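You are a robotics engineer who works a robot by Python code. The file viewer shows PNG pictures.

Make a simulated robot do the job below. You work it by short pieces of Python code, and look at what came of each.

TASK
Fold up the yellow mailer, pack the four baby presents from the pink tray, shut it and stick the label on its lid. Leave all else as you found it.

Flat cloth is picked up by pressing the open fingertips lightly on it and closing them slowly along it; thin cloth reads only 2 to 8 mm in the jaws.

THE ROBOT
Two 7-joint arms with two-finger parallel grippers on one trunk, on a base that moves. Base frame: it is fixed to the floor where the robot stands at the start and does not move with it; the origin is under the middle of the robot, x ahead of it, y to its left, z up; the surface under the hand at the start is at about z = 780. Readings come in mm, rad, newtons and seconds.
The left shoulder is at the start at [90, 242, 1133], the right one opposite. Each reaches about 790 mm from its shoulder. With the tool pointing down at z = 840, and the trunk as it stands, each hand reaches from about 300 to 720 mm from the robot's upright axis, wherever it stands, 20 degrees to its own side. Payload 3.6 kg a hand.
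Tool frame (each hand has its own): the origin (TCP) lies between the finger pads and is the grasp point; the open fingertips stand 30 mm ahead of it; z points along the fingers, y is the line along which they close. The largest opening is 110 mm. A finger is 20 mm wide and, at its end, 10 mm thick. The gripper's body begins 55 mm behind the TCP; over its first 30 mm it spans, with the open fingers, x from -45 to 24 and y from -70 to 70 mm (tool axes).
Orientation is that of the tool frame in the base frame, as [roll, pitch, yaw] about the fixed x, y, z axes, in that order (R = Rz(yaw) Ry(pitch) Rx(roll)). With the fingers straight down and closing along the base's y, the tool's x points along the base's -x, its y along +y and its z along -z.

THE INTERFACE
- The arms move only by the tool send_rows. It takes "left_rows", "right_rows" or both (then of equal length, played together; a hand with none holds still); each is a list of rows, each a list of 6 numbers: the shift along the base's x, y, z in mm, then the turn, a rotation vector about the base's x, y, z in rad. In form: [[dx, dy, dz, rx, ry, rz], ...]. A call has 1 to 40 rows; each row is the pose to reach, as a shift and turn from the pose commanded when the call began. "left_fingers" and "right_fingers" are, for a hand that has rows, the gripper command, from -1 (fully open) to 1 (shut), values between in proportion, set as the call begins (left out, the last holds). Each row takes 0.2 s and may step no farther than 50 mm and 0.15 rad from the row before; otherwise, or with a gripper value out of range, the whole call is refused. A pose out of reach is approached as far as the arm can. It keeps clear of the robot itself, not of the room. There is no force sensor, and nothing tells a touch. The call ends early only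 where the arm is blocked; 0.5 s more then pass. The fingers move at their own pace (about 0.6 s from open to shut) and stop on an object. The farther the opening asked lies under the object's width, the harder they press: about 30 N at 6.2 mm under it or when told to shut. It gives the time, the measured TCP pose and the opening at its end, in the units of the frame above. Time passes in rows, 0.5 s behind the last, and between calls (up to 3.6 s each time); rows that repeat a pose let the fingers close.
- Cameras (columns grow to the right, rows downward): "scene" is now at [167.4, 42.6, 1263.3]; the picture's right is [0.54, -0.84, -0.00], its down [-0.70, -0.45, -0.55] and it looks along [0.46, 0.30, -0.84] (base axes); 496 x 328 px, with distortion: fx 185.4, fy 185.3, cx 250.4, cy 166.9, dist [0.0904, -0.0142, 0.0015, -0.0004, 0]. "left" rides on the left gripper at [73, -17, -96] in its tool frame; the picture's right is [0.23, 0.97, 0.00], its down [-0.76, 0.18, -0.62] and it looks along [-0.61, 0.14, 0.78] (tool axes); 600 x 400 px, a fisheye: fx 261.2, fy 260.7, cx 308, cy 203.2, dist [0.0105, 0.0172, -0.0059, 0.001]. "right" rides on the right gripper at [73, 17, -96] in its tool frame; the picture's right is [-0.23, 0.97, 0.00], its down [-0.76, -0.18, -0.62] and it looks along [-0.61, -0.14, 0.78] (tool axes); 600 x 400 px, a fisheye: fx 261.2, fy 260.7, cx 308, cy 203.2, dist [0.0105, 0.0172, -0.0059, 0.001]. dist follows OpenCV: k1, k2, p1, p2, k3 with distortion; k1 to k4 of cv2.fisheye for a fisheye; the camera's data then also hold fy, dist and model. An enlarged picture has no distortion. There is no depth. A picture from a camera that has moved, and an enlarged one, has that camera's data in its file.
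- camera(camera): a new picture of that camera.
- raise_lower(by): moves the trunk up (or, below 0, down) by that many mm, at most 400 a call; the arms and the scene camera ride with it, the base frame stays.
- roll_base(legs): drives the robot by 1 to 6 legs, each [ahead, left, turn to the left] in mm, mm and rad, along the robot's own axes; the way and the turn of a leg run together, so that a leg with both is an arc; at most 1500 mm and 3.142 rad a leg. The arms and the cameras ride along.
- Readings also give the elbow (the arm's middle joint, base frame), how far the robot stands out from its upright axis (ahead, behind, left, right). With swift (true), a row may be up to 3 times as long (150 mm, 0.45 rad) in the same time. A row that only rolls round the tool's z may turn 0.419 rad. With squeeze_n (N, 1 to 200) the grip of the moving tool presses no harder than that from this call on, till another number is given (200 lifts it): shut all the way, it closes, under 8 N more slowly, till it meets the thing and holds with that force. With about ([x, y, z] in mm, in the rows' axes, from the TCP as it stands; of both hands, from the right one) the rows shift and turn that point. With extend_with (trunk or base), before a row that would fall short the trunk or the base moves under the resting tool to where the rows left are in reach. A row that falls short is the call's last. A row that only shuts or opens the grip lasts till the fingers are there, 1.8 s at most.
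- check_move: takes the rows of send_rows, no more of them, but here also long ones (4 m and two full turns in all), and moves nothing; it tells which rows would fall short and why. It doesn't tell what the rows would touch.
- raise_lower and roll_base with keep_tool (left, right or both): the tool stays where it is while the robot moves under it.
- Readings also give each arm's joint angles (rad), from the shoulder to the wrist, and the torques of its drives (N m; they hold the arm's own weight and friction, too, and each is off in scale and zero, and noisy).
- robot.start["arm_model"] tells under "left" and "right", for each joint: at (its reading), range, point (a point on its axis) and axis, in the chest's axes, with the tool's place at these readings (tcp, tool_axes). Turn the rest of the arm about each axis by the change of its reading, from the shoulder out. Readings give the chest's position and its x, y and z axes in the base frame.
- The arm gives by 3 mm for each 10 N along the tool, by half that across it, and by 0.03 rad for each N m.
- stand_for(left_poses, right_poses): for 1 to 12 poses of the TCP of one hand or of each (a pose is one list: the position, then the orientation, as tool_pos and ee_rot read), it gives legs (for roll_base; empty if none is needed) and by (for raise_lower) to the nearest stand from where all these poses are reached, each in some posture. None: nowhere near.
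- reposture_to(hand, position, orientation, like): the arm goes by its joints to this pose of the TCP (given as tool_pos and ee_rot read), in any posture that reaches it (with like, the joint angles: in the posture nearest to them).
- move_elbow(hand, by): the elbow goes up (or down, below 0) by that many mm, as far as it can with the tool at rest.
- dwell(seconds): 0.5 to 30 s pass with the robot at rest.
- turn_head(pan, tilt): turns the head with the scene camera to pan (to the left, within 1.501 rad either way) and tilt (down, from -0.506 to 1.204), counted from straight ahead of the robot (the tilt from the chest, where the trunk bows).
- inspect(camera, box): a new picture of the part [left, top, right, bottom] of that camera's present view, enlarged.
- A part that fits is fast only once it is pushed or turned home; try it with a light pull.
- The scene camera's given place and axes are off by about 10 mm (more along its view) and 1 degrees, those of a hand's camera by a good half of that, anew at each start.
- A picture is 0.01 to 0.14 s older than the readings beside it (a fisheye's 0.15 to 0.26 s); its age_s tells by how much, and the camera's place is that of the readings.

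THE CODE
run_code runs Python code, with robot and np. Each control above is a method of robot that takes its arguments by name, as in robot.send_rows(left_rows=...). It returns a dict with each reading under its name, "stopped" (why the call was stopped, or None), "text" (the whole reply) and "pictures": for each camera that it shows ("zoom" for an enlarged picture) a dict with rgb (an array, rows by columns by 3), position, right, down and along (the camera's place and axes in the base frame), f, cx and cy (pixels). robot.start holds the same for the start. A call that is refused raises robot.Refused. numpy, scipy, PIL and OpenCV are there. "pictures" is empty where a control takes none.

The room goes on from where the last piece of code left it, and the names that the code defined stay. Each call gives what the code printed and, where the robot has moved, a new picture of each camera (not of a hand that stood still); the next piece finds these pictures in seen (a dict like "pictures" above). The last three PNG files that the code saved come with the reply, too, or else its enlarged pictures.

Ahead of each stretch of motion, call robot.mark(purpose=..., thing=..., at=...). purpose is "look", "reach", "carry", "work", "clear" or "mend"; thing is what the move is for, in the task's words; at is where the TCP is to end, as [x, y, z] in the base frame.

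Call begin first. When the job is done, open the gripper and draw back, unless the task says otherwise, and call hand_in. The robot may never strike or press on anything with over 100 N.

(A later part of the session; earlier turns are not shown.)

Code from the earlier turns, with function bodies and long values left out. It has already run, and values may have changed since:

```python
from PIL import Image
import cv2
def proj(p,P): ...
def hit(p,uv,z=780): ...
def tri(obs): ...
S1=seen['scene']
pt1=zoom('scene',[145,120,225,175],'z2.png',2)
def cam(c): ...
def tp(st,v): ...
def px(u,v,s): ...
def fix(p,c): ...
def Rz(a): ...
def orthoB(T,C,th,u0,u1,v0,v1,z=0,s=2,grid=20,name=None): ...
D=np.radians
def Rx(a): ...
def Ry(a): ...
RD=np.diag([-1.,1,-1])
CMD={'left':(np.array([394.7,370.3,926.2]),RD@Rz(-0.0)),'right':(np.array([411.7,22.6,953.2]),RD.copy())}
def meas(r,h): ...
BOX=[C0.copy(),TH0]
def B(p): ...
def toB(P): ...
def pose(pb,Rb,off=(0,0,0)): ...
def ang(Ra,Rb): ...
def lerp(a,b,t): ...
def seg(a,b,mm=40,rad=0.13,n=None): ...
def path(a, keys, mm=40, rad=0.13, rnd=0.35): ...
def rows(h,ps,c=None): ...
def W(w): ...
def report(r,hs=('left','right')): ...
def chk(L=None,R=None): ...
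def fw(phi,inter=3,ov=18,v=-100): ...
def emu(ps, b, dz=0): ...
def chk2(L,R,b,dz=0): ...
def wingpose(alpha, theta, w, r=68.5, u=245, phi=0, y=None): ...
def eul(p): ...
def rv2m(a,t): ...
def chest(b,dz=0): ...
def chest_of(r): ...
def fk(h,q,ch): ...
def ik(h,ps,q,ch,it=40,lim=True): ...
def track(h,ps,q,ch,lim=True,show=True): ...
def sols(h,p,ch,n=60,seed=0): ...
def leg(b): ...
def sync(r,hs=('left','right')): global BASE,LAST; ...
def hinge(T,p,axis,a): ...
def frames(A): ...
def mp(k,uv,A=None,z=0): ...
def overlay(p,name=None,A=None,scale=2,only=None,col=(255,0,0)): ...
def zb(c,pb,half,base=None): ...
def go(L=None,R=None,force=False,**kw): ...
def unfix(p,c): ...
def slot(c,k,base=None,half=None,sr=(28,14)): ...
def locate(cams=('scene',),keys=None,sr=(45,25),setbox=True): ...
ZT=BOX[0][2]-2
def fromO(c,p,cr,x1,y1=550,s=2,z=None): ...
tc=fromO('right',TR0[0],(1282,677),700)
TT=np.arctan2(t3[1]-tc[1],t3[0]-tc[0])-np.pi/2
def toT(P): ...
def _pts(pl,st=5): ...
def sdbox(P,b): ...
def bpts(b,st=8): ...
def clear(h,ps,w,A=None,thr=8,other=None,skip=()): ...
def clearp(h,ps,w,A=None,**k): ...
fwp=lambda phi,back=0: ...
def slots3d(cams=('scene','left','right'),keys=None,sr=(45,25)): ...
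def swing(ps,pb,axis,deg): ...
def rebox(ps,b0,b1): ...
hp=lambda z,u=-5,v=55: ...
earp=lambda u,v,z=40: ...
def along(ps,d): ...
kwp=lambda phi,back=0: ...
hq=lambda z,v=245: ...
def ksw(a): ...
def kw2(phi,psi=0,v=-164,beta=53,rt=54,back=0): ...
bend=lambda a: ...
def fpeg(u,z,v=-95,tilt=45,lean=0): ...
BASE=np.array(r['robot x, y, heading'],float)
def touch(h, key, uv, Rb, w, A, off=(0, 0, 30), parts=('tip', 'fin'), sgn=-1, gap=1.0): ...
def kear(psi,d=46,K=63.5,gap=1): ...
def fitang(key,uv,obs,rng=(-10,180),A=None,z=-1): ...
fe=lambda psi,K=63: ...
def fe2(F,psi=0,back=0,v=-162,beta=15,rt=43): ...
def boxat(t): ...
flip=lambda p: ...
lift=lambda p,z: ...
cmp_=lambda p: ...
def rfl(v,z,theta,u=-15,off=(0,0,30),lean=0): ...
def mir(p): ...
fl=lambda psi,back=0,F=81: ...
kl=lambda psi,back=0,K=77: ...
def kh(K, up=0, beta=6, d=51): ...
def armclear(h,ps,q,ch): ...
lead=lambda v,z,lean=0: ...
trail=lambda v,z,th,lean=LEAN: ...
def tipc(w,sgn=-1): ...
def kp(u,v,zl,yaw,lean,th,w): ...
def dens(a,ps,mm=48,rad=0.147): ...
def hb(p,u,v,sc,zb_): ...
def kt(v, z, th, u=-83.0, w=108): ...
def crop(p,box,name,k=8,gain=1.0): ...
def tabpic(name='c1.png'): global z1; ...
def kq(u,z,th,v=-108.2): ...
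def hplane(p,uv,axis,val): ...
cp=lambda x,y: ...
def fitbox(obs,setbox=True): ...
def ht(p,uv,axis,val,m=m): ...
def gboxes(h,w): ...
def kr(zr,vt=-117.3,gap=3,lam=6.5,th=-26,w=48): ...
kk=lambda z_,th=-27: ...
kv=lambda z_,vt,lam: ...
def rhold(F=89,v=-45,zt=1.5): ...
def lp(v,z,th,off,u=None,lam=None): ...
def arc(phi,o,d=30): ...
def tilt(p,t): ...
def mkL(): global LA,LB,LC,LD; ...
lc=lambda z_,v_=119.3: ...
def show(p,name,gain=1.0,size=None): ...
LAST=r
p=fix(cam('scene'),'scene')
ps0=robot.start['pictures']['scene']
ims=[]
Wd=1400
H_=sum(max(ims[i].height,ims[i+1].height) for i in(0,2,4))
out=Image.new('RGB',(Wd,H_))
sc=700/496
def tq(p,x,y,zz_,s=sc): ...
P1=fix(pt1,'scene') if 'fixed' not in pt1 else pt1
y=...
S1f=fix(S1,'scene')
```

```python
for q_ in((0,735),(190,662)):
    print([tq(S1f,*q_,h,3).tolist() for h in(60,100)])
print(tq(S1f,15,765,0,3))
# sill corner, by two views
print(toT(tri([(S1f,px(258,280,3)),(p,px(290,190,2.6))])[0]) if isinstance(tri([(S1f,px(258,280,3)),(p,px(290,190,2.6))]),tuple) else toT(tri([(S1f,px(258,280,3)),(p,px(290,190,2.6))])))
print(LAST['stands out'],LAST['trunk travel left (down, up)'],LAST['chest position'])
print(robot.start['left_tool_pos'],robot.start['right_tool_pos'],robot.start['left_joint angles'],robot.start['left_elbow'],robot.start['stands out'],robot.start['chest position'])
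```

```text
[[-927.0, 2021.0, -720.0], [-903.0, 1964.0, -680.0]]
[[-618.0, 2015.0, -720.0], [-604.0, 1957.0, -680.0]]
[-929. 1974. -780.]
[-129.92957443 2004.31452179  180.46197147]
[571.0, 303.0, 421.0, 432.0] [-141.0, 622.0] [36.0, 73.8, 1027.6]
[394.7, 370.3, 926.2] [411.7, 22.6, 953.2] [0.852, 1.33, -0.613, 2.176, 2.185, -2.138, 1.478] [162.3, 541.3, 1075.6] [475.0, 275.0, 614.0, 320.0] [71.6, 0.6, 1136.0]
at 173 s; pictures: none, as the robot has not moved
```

```python
tpl=cam('left'); 
def camat(h,ps,tpl):
    c=dict(tpl); s=-1 if h=='left' else 1
    c['position']=ps[0]+ps[1]@np.array([73,17*s,-96.]); c['right']=ps[1]@np.array([-0.23*s,0.97,0]); c['down']=ps[1]@np.array([-0.76,-0.18*s,-0.62]); c['along']=ps[1]@np.array([-0.61,-0.14*s,0.78]); return c
cc=camat('left',rebox(fl(0,0,80),BOX,[np.array([464.2,132.2,781.66]),0.1529]),tpl)
for q_ in((110,235),(100,280),(135,230)): print(toT(hit(cc,q_,100)).round(),toT(hit(cc,q_,0)).round())
# floor coverage from stored scene pictures
def floor(p,a0=-900,a1=300,b0=200,b1=1900,res=3):
    a,b=np.meshgrid(np.arange(a1,a0,-res),np.arange(b1,b0,-res),indexing='ij'); P=np.stack([a,b,a*0],-1).reshape(-1,3)@Rz(TT).T+tc; P[:,2]=0
    uv=proj(p,P).reshape(a.shape+(2,)).astype(np.float32); ok=((P-p['position'])@np.array(p['along'])>0).reshape(a.shape); uv[~ok]=-1
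    return cv2.remap(p['rgb'],uv[...,0],uv[...,1],cv2.INTER_LINEAR)
Image.fromarray(np.hstack([floor(p),floor(S1f)])).save('f.png')
```

```text
[[-839. -757. -680.]] [[-944. -904. -780.]]
[[-1274. -1420.  -680.]] [[-1431. -1647.  -780.]]
[[-642. -698. -680.]] [[-724. -838. -780.]]
at 173 s; pictures: f.png
```

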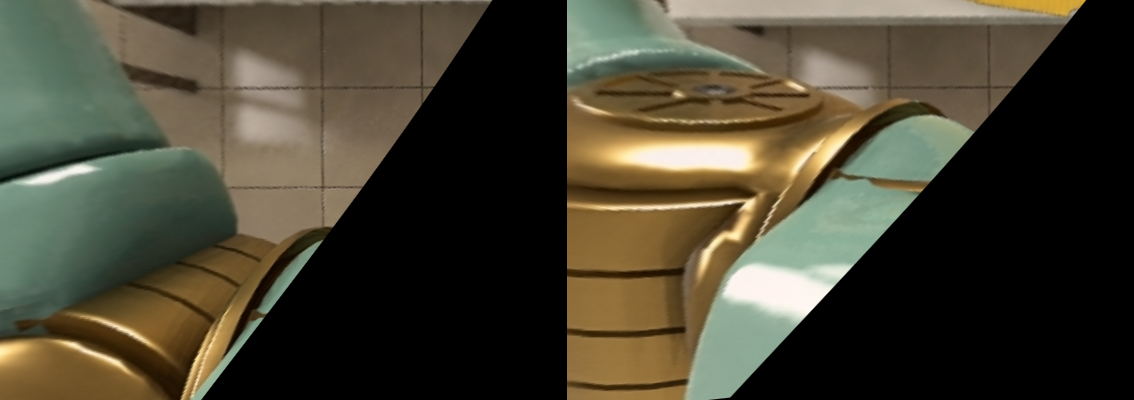

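```python
robot.mark(purpose='clear',thing='yellow mailer',at=lift(CMD['left'],120)[0].round().tolist())
r=go(L=[lift(CMD['left'],10)],R=[lift(CMD['right'],18)],lw=70,rw=70)
r=robot.raise_lower(by=115); print(r['stopped'],r['text'][:60]); sync(r); report(r)
print(r['chest position'],r['stands out'])
for h in('left','right'): print(h,toT(CMD[h][0]).round(),toT(r[h+'_elbow']).round())
p=fix(cam('scene'),'scene'); show(p,'s.png',size=(1290,853)); show(cam('left'),'l.png',1.3); show(cam('right'),'r.png')
```

```text
left tcpB [-10.2 121.7  64. ] errB [ 0.2  0.2 -0.4] rot [-0.003 -0.    -0.003] w 70.5 q [ 2.04  0.48 -1.73  1.97  1.76 -1.63  1.91] elb [ 248.  499. 1061.]
right tcpB [-81.3 -44.1  39.9] errB [1.6 1.3 0.4] rot [-0.007 -0.001 -0.001] w 69.5 q [ 2.17  0.49 -1.89  2.09 -1.93  1.54  2.78] elb [ 416. -207. 1085.]
None clock: 176.6
left_tool_pos: [441.2, 245.5, 959.5]
left_ee_ro
left tcpB [ -8.9 121.7 177.8] errB [0. 0. 0.] rot [0. 0. 0.] w 70.5 q [ 1.9   0.43 -1.75  1.78  1.76 -1.55  1.73] elb [ 207.  475. 1174.]
right tcpB [-79.6 -45.2 155. ] errB [0. 0. 0.] rot [0. 0. 0.] w 69.5 q [ 1.84  0.5  -1.7   1.91 -2.1   1.76  2.54] elb [ 376. -219. 1158.]
[-7.2, 64.0, 1140.6] [575.0, 303.0, 409.0, 427.0]
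left [145. 317. 180.] [-33. 592. 395.]
right [ 58. 158. 157.] [ -21. -123.  379.]
at 177 s; pictures: scene, right, left, s.png, l.png, r.png
```

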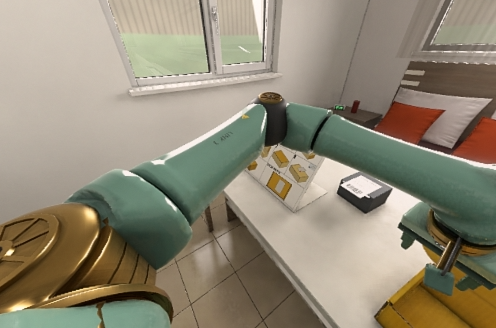

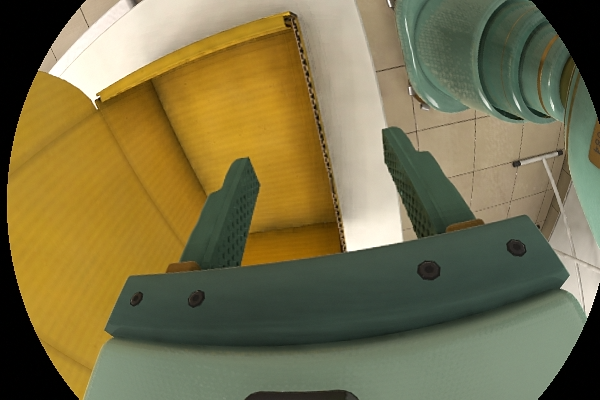

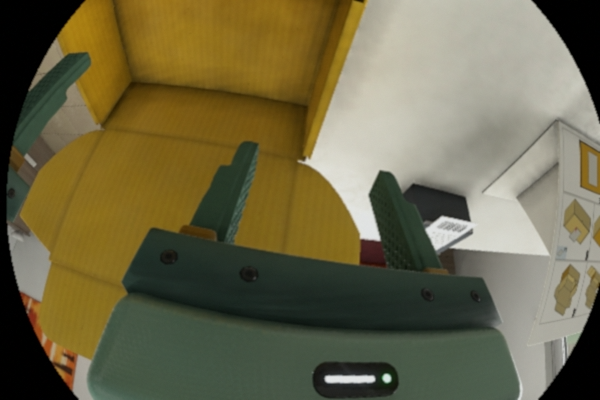

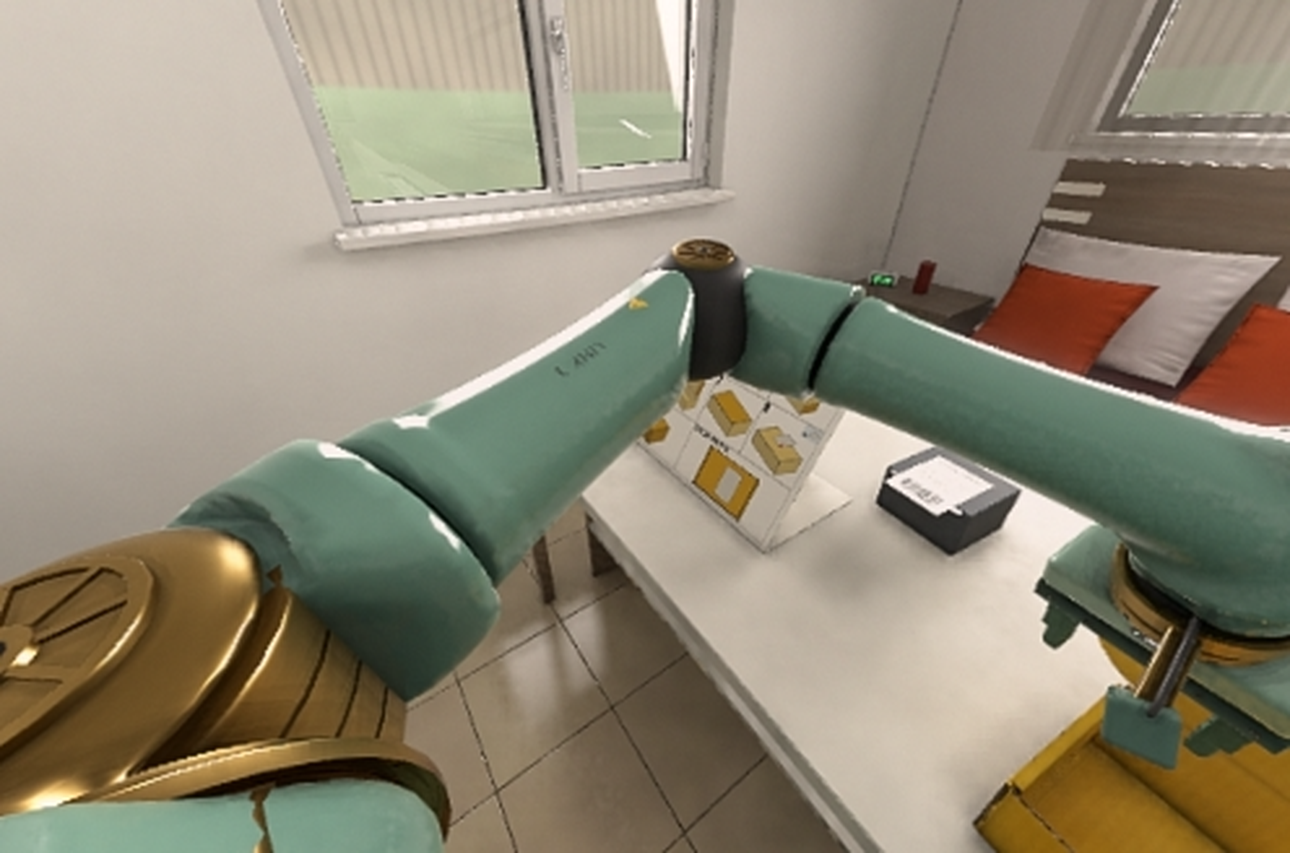

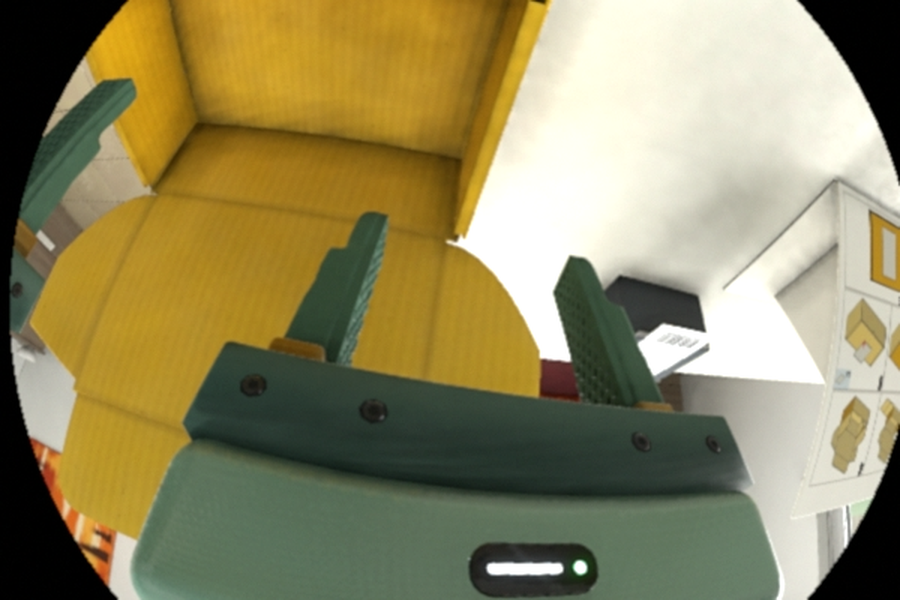

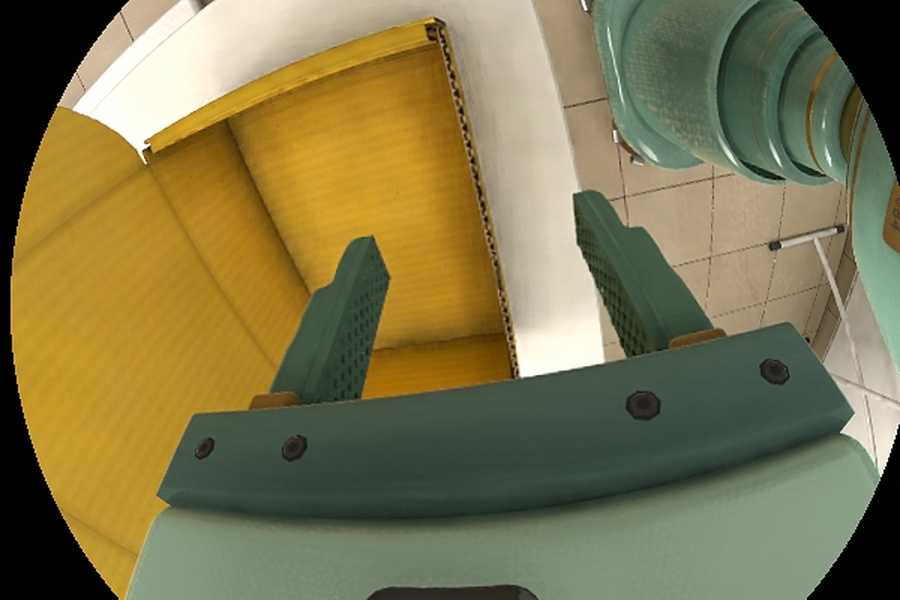

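```python
pr=fix(cam('right'),'right')
for q_ in((775,246),(843,229),(815,238)): print(toT(hit(pr,px(*q_,1.5),15)).round())
zz=zb('right',(0,116,2),70); show(zz,'z.png',1.5)
zz2=fix(robot.inspect(camera='right',box=[420,100,600,300])['pictures']['zoom'],'right'); show(zz2,'z2.png',1.0)
Image.fromarray(floor(pr,a0=-1500,a1=300,b0=0,b1=2000,res=2.5)).save('f.png')
```

```text
[[-842.  944. -765.]]
[[-1210.   947.  -765.]]
[[-1050.   955.  -765.]]
at 177 s; pictures: z.png, z2.png, f.png
```

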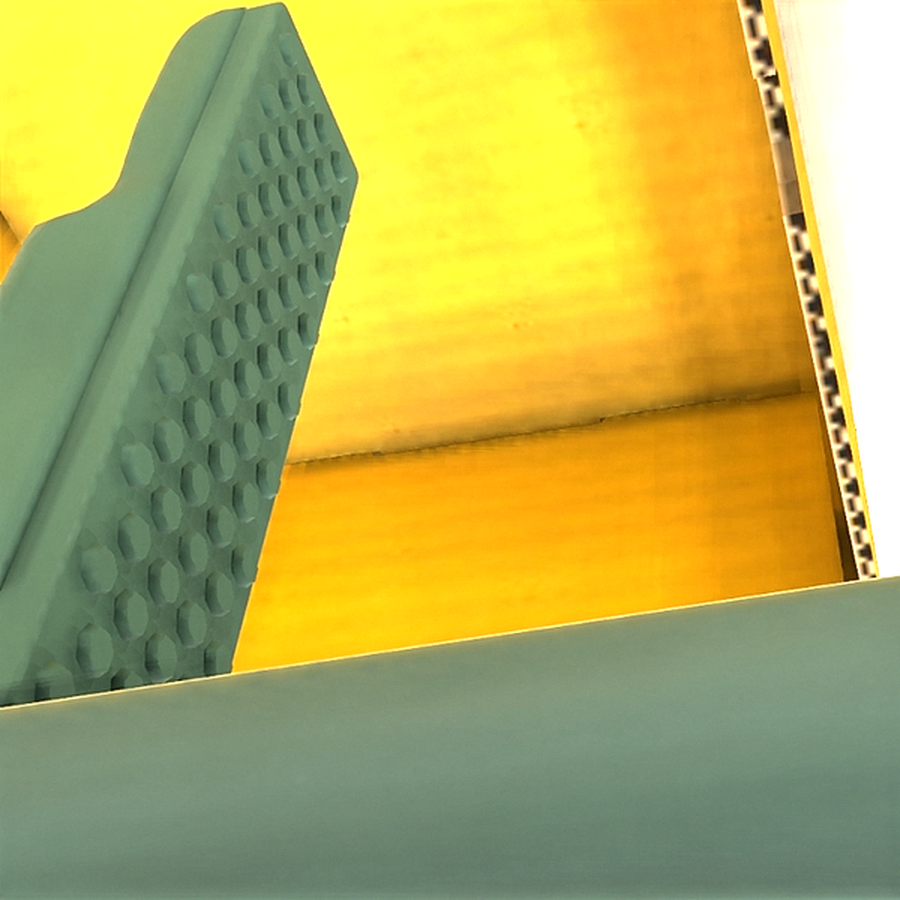

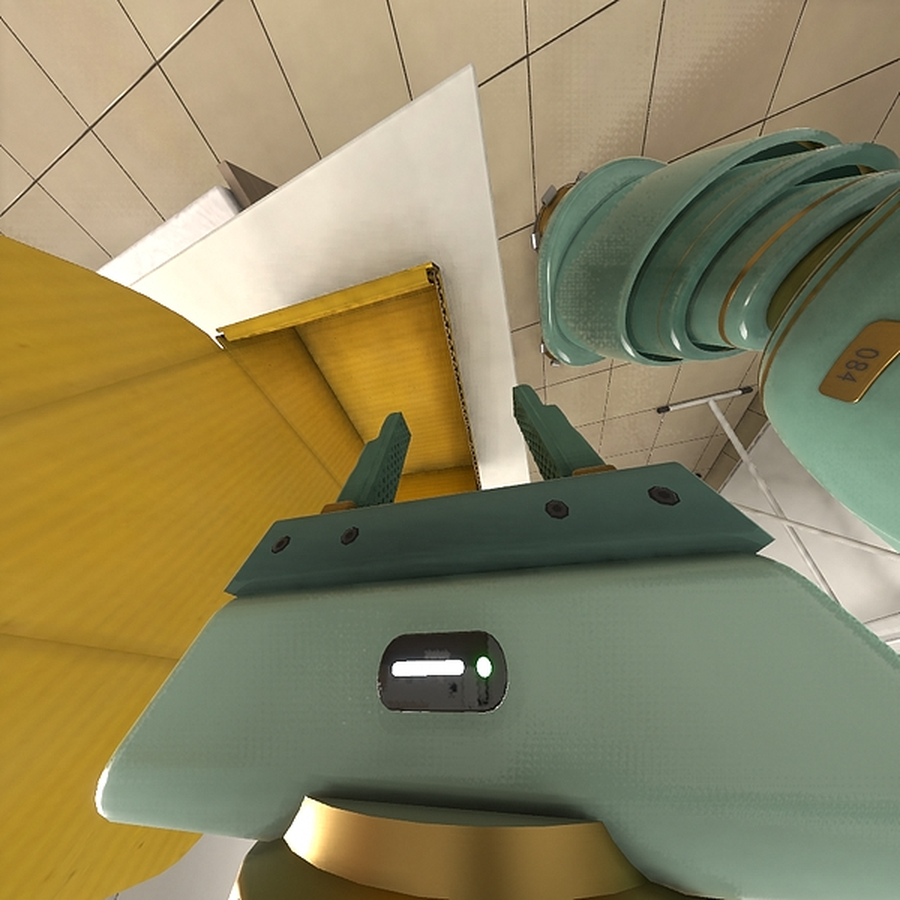

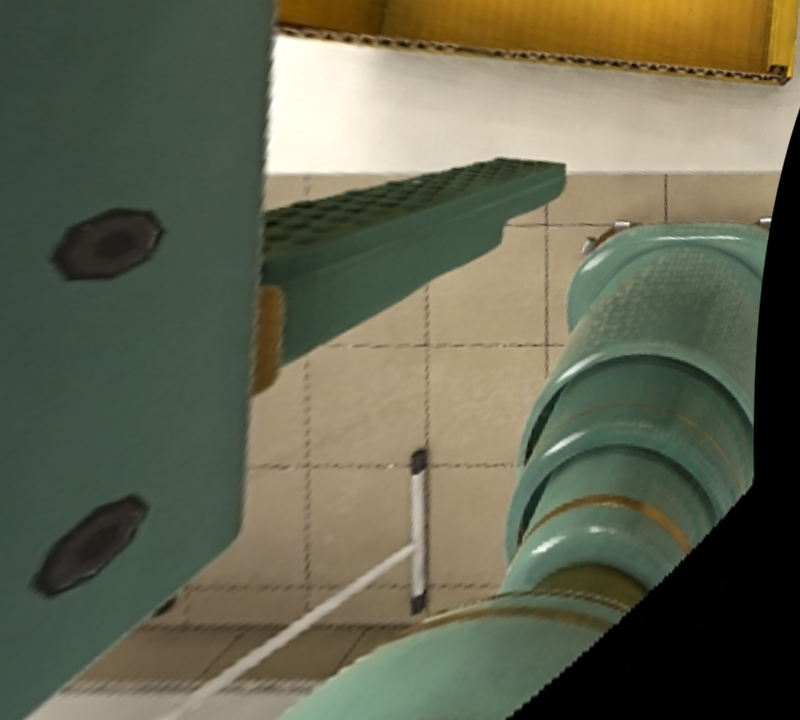

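```python
def T_(P): return tc+Rz(TT)@np.array(P,float)
def stand(a,b,hd=0): P=T_((a,b,0)); return (P[0],P[1],TT+D(hd))
def drive(stands,**k):
    global BASE
    legs=[]; b0=BASE.copy()
    for s in stands: legs.append(leg(s)); BASE=np.array(s)
    BASE=b0; r=robot.roll_base(legs=legs,**k); sync(r); print('legs',np.round(legs,2).tolist(),r['stopped'],'base T',toT([BASE[0],BASE[1],0])[:2].round(),np.degrees(BASE[2]-TT).round(1)); return r
BOXSTAND=BASE.copy()
robot.mark(purpose='reach',thing='presents on the pink tray',at=T_((200,1235,180)).round().tolist())
r=robot.turn_head(pan=0.1,tilt=0.85)
r=drive([stand(-402,1040,0),stand(-350,1150,0)])
for h in('left','right'): print(h,toT(CMD[h][0]).round(),toT(r[h+'_elbow']).round())
p=fix(cam('scene'),'scene'); show(p,'s.png',size=(1290,853)); show(cam('left'),'l.png',1.2); show(cam('right'),'r.png')
```

```text
legs [[7.91, 804.87, -0.03], [52.0, 110.0, 0.0]] None base T [-348. 1124.] -0.8
left [ 204. 1183.  180.] [  38. 1467.  393.]
right [ 109. 1029.  157.] [ 22. 754. 378.]
at 184 s; pictures: scene, right, left, s.png, l.png, r.png
```

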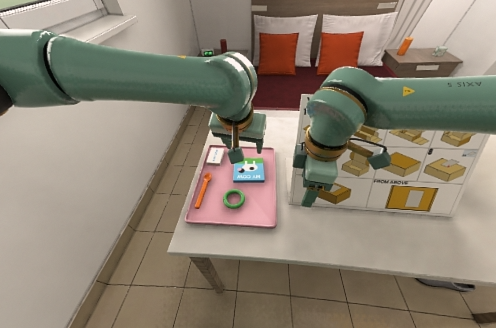

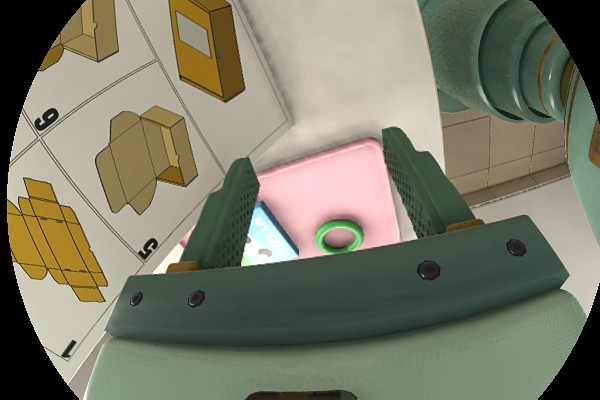

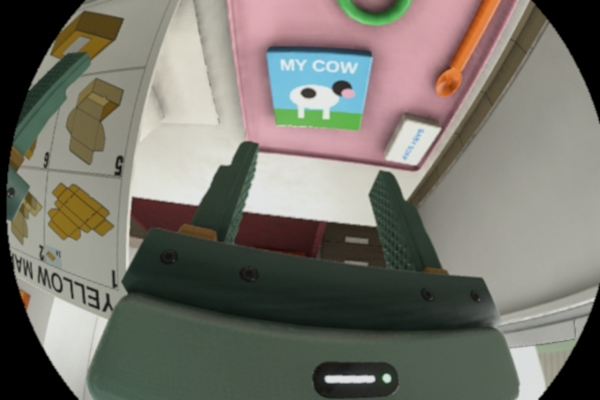

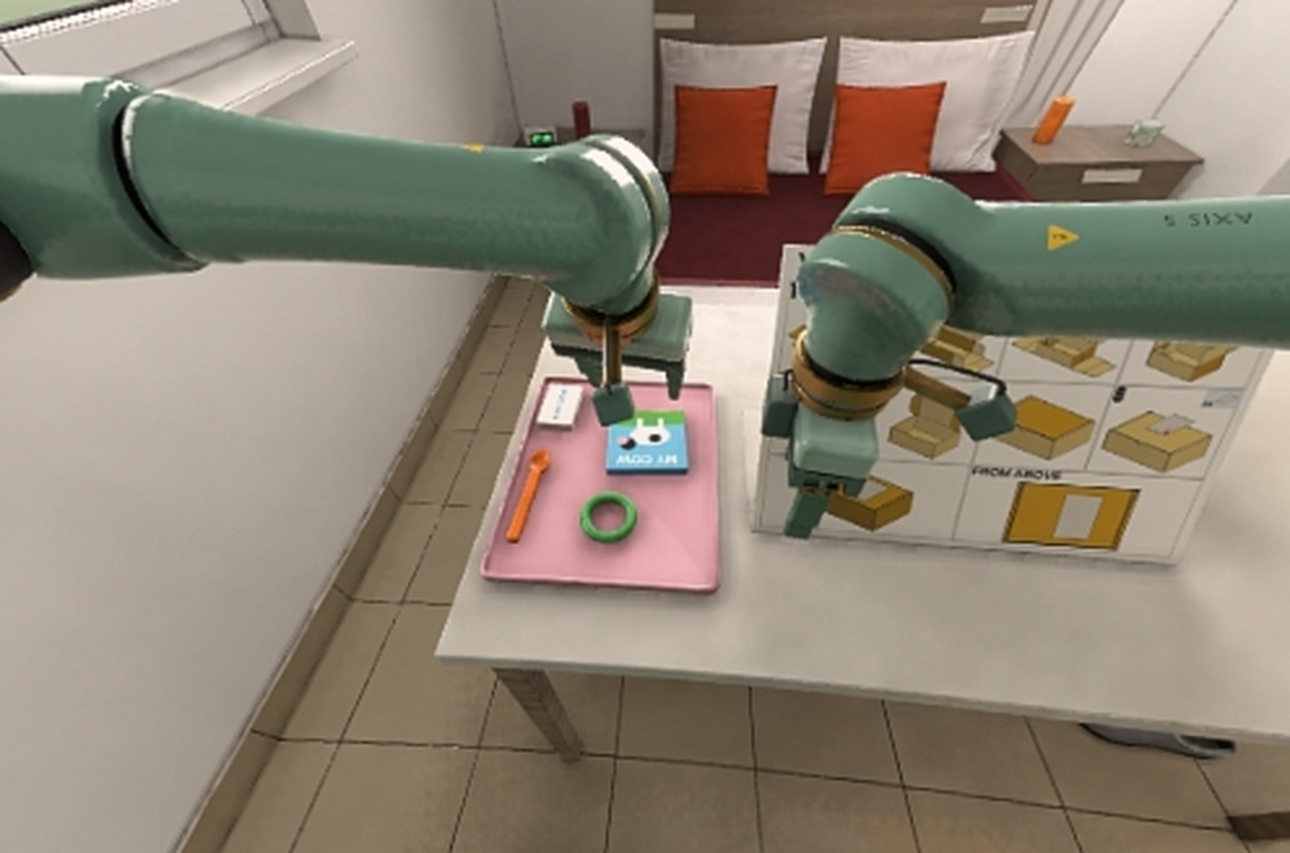

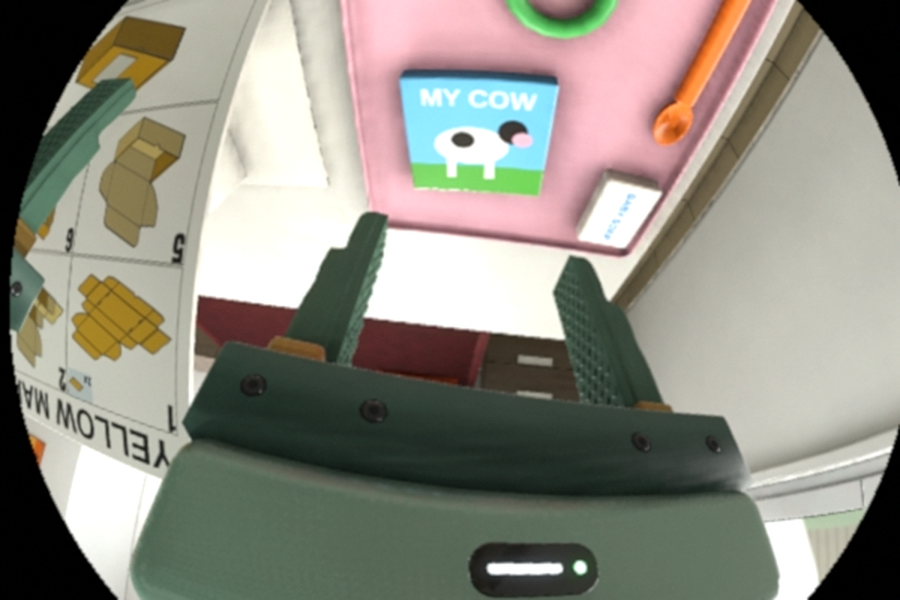

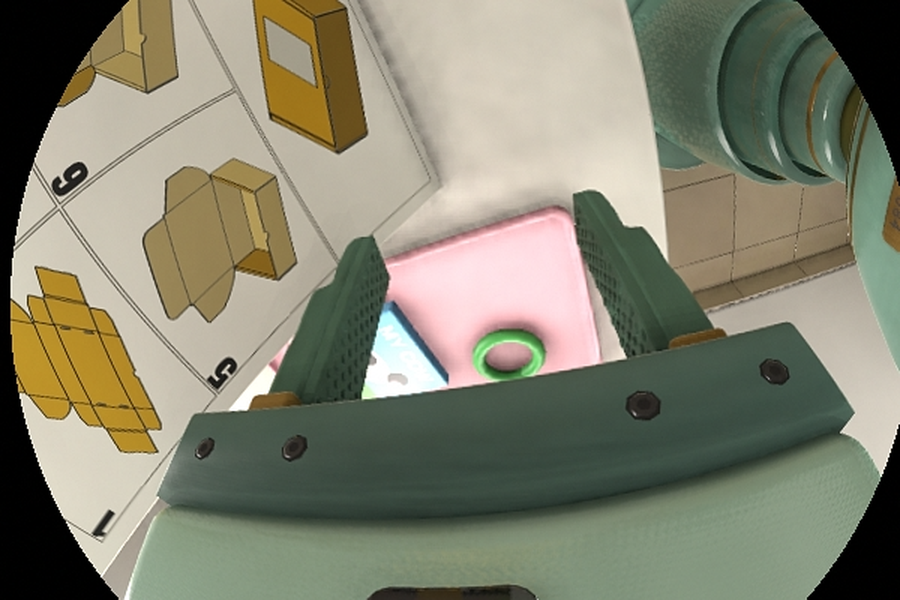

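```python
zs=fix(robot.inspect(camera='scene',box=[160,138,300,232])['pictures']['zoom'],'scene'); show(zs,'zs.png',size=(1240,int(1240*zs['rgb'].shape[0]/496)))
zl=fix(robot.inspect(camera='left',box=[250,0,500,180])['pictures']['zoom'],'left'); print(zl['rgb'].shape,zs['rgb'].shape); show(zl,'zl.png',size=(1200,int(1200*zl['rgb'].shape[0]/zl['rgb'].shape[1])))
zc1=fix(robot.inspect(camera='scene',box=[365,140,485,220])['pictures']['zoom'],'scene'); show(zc1,'zc.png',size=(1240,int(1240*zc1['rgb'].shape[0]/496)))
```

```text
(600, 600, 3) (324, 496, 3)
at 184 s; pictures: zs.png, zl.png, zc.png
```

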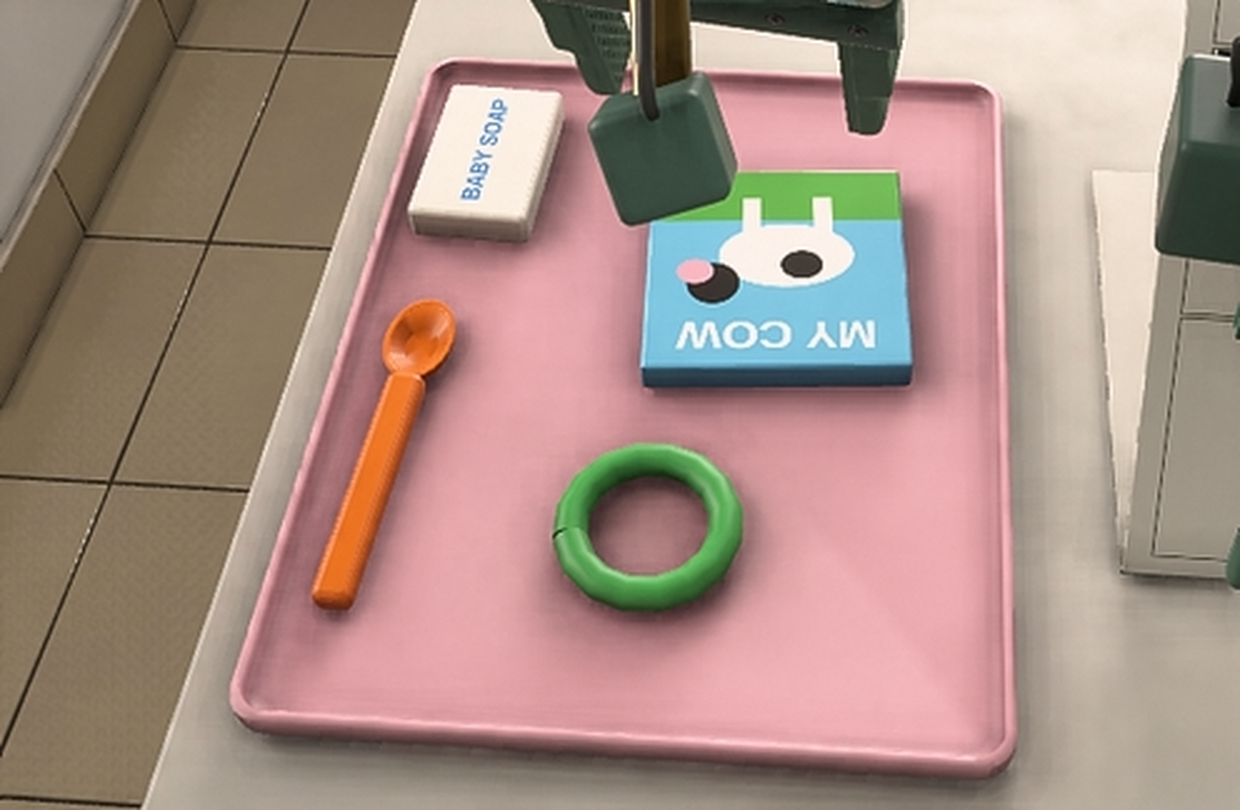

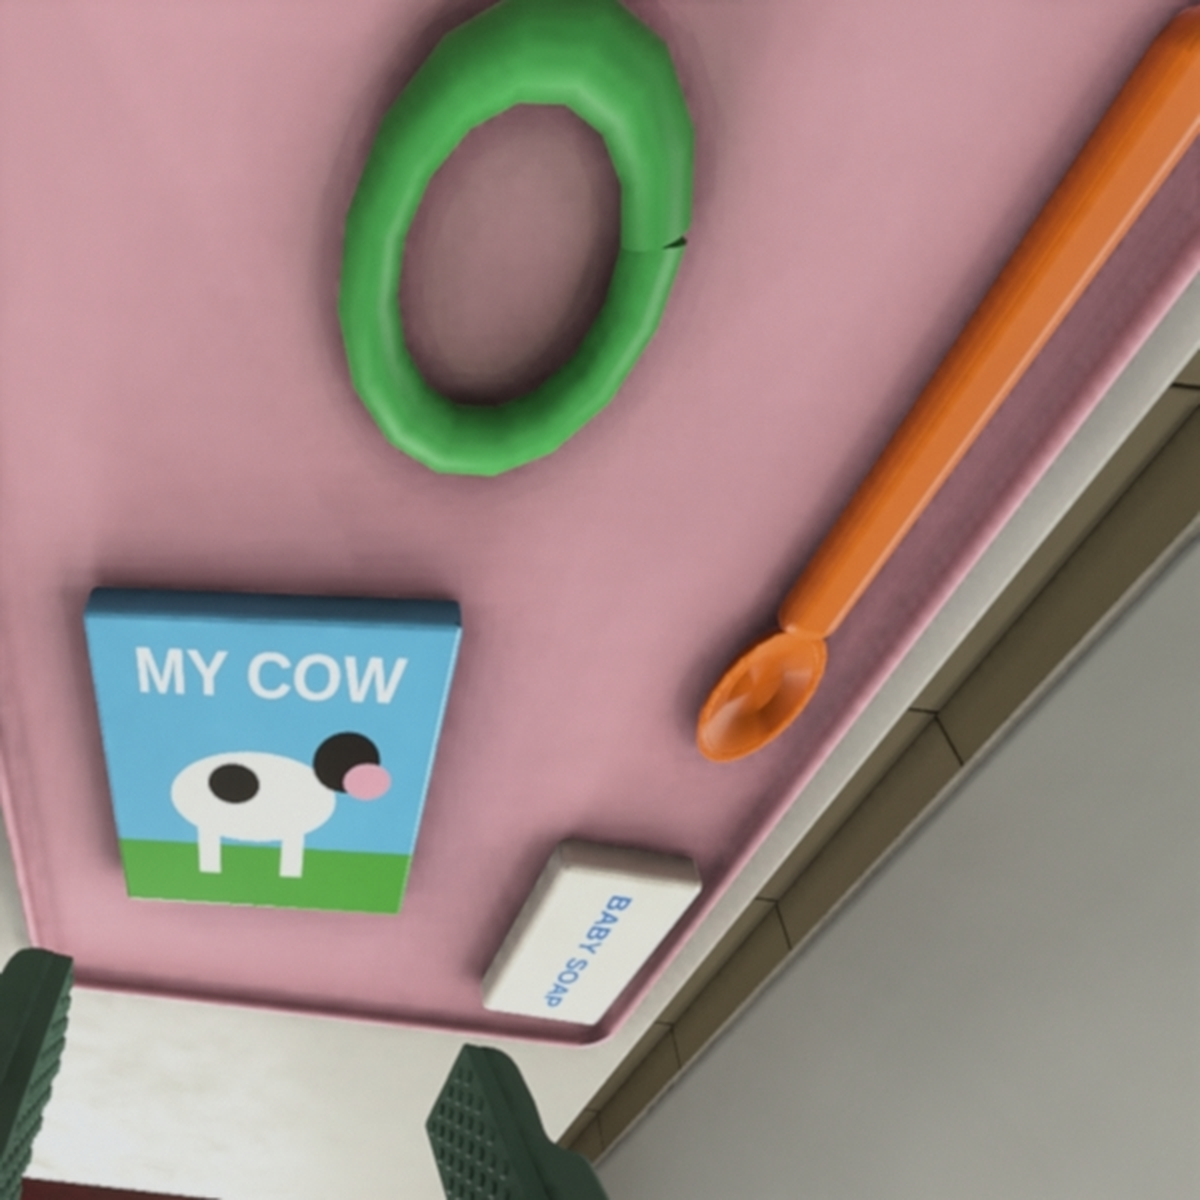

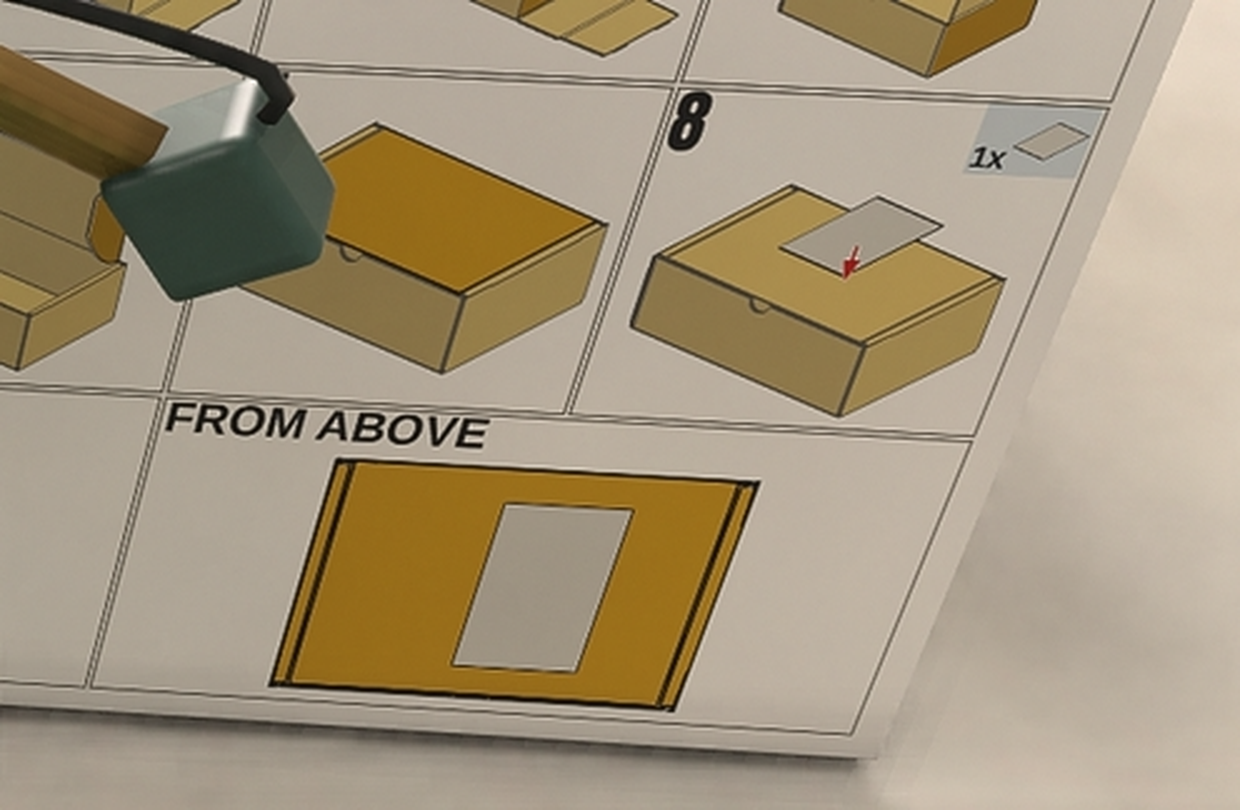

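```python
Hh=cv2.getPerspectiveTransform(np.float32([(338,459),(760,481),(673,712),(270,686)]),np.float32([(80,124),(80,-124),(-80,-124),(-80,124)]))
lab=cv2.perspectiveTransform(np.float32([[(504,503),(634,510),(578,673),(451,666)]]),Hh)[0]; print('label',lab.round(1),lab.mean(0))
def t2(a,b):
    o=tri([(zs,px(*a,2.5)),(zl,px(*b,2))]); return o
for nm,a,b in(('book FL',(641,366),(461,627)),('book FR',(912,365),(85,610)),('book BR',(898,171),(128,897)),('book FLbot',(644,388),(457,602)),('cow spot',(801,263),(234,783)),('soap FL',(409,208),(701,887)),('soap BL',(454,86),(593,1023)),('soap B',(470,190),(620,905)),('soap P',(503,104),(552,1002)),('spoon tip',(432,300),(716,760)),('spoon neck',(405,376),(806,630)),('ring seam',(556,538),(686,240))):
    o=t2(a,b); print(nm,toT(o[0] if isinstance(o,tuple) else o).round(1),o[1] if isinstance(o,tuple) else '')
p=fix(cam('scene'),'scene')
for q_ in((437,656),(900,699),(1280,735),(548,291)): print(toT(hit(p,px(*q_,2.6),ZT)).round())
```

```text
label [[ 56.5  18.3]
 [ 56.6 -58.3]
 [-56.8 -59.5]
 [-57.5  17.7]] [ -0.3062811 -20.472458 ]
book FL [ 208.9 1221.3   13.5] [0.30083796767239657, 0.3052608283109164]
book FR [ 216.6 1121.7   13.8] [0.31525430795380655, 0.31942363291561865]
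book BR [ 317.1 1129.5   12.9] [0.4373332041527019, 0.4411312738655771]
book FLbot [ 211.  1221.6   -3. ] [0.3177916331999546, 0.32218191787056316]
cow spot [ 263.3 1165.7   13.6] [0.4655068203478285, 0.4687009078374168]
soap FL [ 277.1 1323.4   17.7] [0.1899038672882412, 0.1956435308636377]
soap BL [ 350.2 1320.8   16.8] [0.513357583529044, 0.5148018574838623]
soap B [ 287.2 1300.7   19.3] [0.18154221307570734, 0.18767155141235745]
soap P [ 331.2 1294.9   25.8] [0.3193190678557849, 0.32220980369314484]
spoon tip [ 238.1 1306.9    9.4] [0.22516021204019077, 0.23084941863104635]
spoon neck [ 201.  1308.7    9.5] [0.17917729914066677, 0.18639574645065132]
ring seam [ 138.4 1242.2    7.4] [0.5325536923216003, 0.5346764124980274]
[[  -9. 1352.   -0.]]
[[-12. 929.   0.]]
[[ -4. 636.   0.]]
[[ 609. 1382.    0.]]
at 184 s; pictures: none, as the robot has not moved
```

```python
zr=fix(robot.inspect(camera='right',box=[240,180,380,280])['pictures']['zoom'],'right'); show(zr,'zr.png',0.85,size=(1200,1200))
```

```text
at 184 s; pictures: zr.png
```

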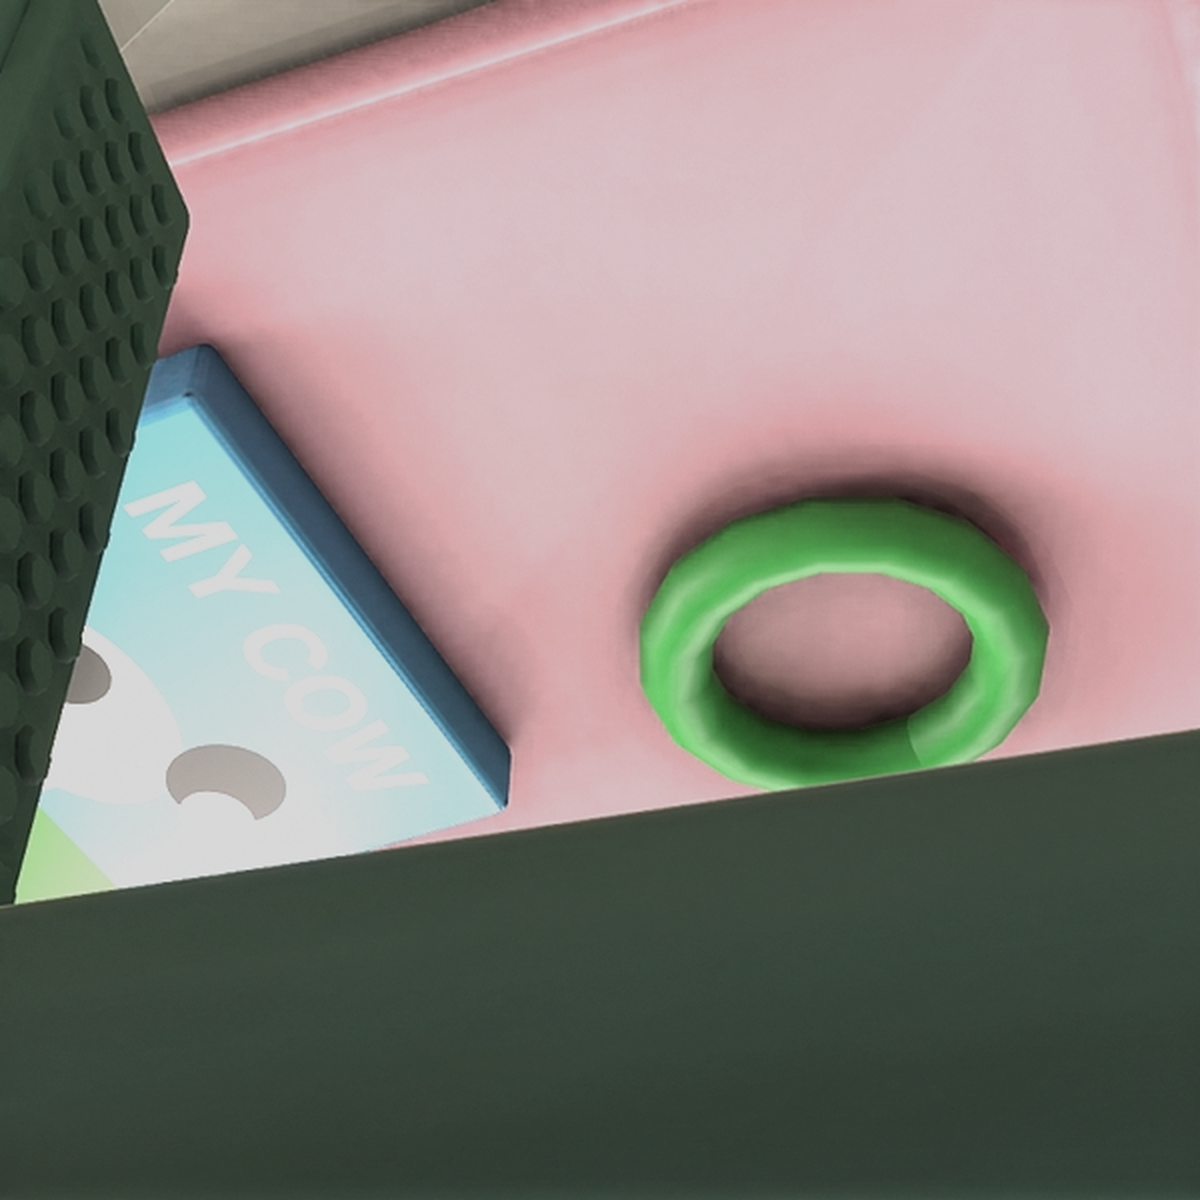

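```python
for nm,a,b,c in(('book FL',(641,366),(461,627),(505,808)),('book FR',(912,365),(85,610),(188,396)),('FLbot',(644,388),(457,602),(510,750)),('FRbot',(910,386),(93,590),(205,345))):
    for obs in([(zl,px(*b,2)),(zr,px(*c,2))],[(zs,px(*a,2.5)),(zr,px(*c,2))]):
        o=tri(obs); print(nm,toT(o[0]).round(1),np.round(o[1],1),end=' | ')
    print()
def top(p,h,a0=40,a1=380,b0=1060,b1=1360,res=0.5):
    a,b=np.meshgrid(np.arange(a1,a0,-res),np.arange(b1,b0,-res),indexing='ij'); P=np.stack([a,b,a*0+h],-1).reshape(-1,3)@Rz(TT).T+tc
    uv=proj(p,P).reshape(a.shape+(2,)).astype(np.float32); im=cv2.remap(p['rgb'],uv[...,0],uv[...,1],cv2.INTER_CUBIC)
    for t in range(50*int(np.ceil(a0/50)),a1,50): y=int((a1-t)/res); im[y,::4]=0; cv2.putText(im,str(t),(2,y-2),0,0.4,(0,0,0),1)
    for t in range(50*int(np.ceil(b0/50)),b1,50): x=int((b1-t)/res); im[::4,x]=0; cv2.putText(im,str(t),(x+2,12),0,0.4,(0,0,0),1)
    return im
Image.fromarray(np.hstack([top(zl,10),top(zs,10)])).save('t.png')
```

```text
book FL [ 203.5 1220.    19.4] [1.9 1.9] | book FL [ 203.  1220.2   19.5] [1.5 1.5] | 
book FR [ 212.1 1123.1   18.6] [1.4 1.4] | book FR [ 210.7 1122.    20.3] [1.1 1.1] | 
FLbot [ 203.3 1219.4    7.6] [2.2 2.2] | FLbot [ 202.4 1219.9    7.2] [1.3 1.3] | 
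FRbot [ 212.  1123.2    7.4] [2. 2.] | FRbot [ 210.  1122.1    8.8] [0.8 0.8] |
at 184 s; pictures: t.png
```

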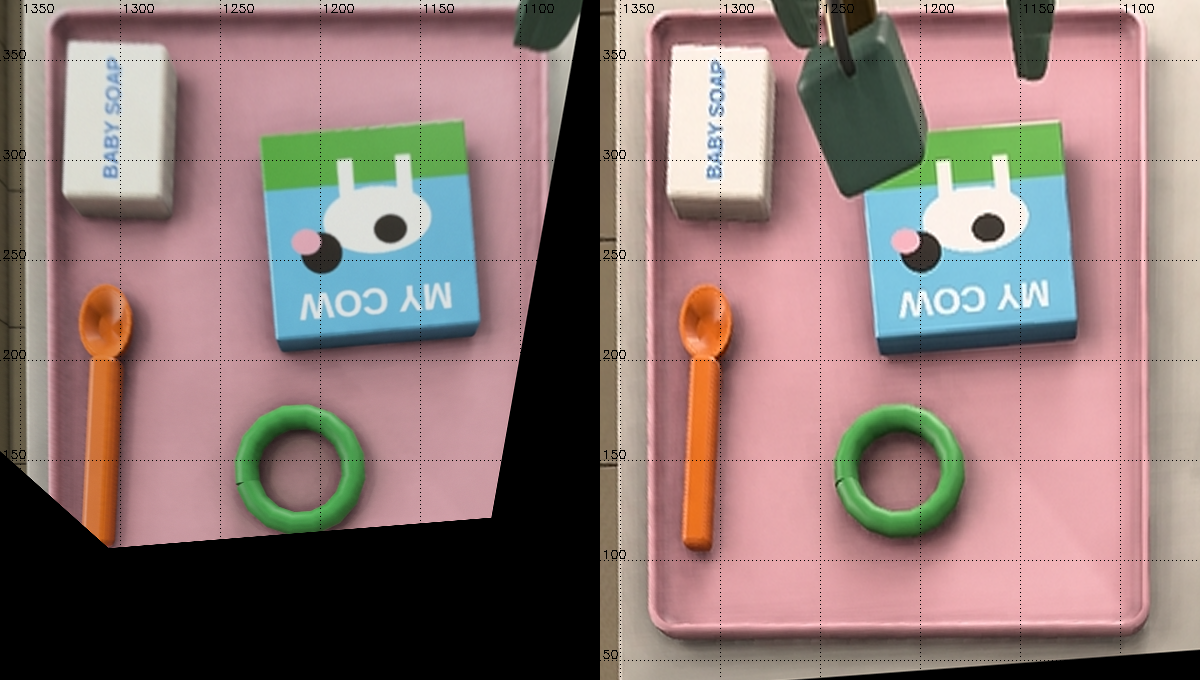

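```python
def tp(P,Rb,off=(0,0,31)): R=Rz(TT)@Rb; return (T_(P)-R@np.array(off,float),R)
C=np.array([toT(hit(zl,px(*q_,2),ZT+18.5)).ravel() for q_ in((461,627),(85,610),(128,897),(398,913))]); print(C.round(1))
bc=C.mean(0); d=(C[0]+C[3]-C[1]-C[2])/2; byaw=np.degrees(np.arctan2(-d[0],d[1])); print(bc,np.linalg.norm(d),byaw)
BL=12
bp=lambda z_,c=bc:tp((c[0]-1,c[1],z_),Rz(D(byaw))@Ry(-D(BL))@RD,(0,0,31))
X=path(CMD['left'],[bp(70),bp(32)],mm=40)
chk(L=X+[bp(8)])
robot.mark(purpose='reach',thing='baby book',at=bp(8)[0].round().tolist())
r=go(L=X,lw=110)
pl=fix(cam('left'),'left'); show(pl,'l.png',1.1,size=(1200,800))
```

```text
[[ 206.1 1220.2   18.5]
 [ 213.7 1122.8   18.5]
 [ 311.9 1130.2   18.5]
 [ 303.6 1228.1   18.5]]
[ 258.82404643 1175.32886627   18.5       ] 98.02425064257702 4.656251448057243
every row is in reach
left tcpB [ 10.9 987.4  62.2] errB [-0.   1.   1.9] rot [-0.001 -0.002  0.002] w 110.0 q [ 1.67  0.24 -1.79  1.29  1.77 -1.47  1.65] elb [ 112. 1287. 1100.]
at 186 s; pictures: scene, left, l.png
```

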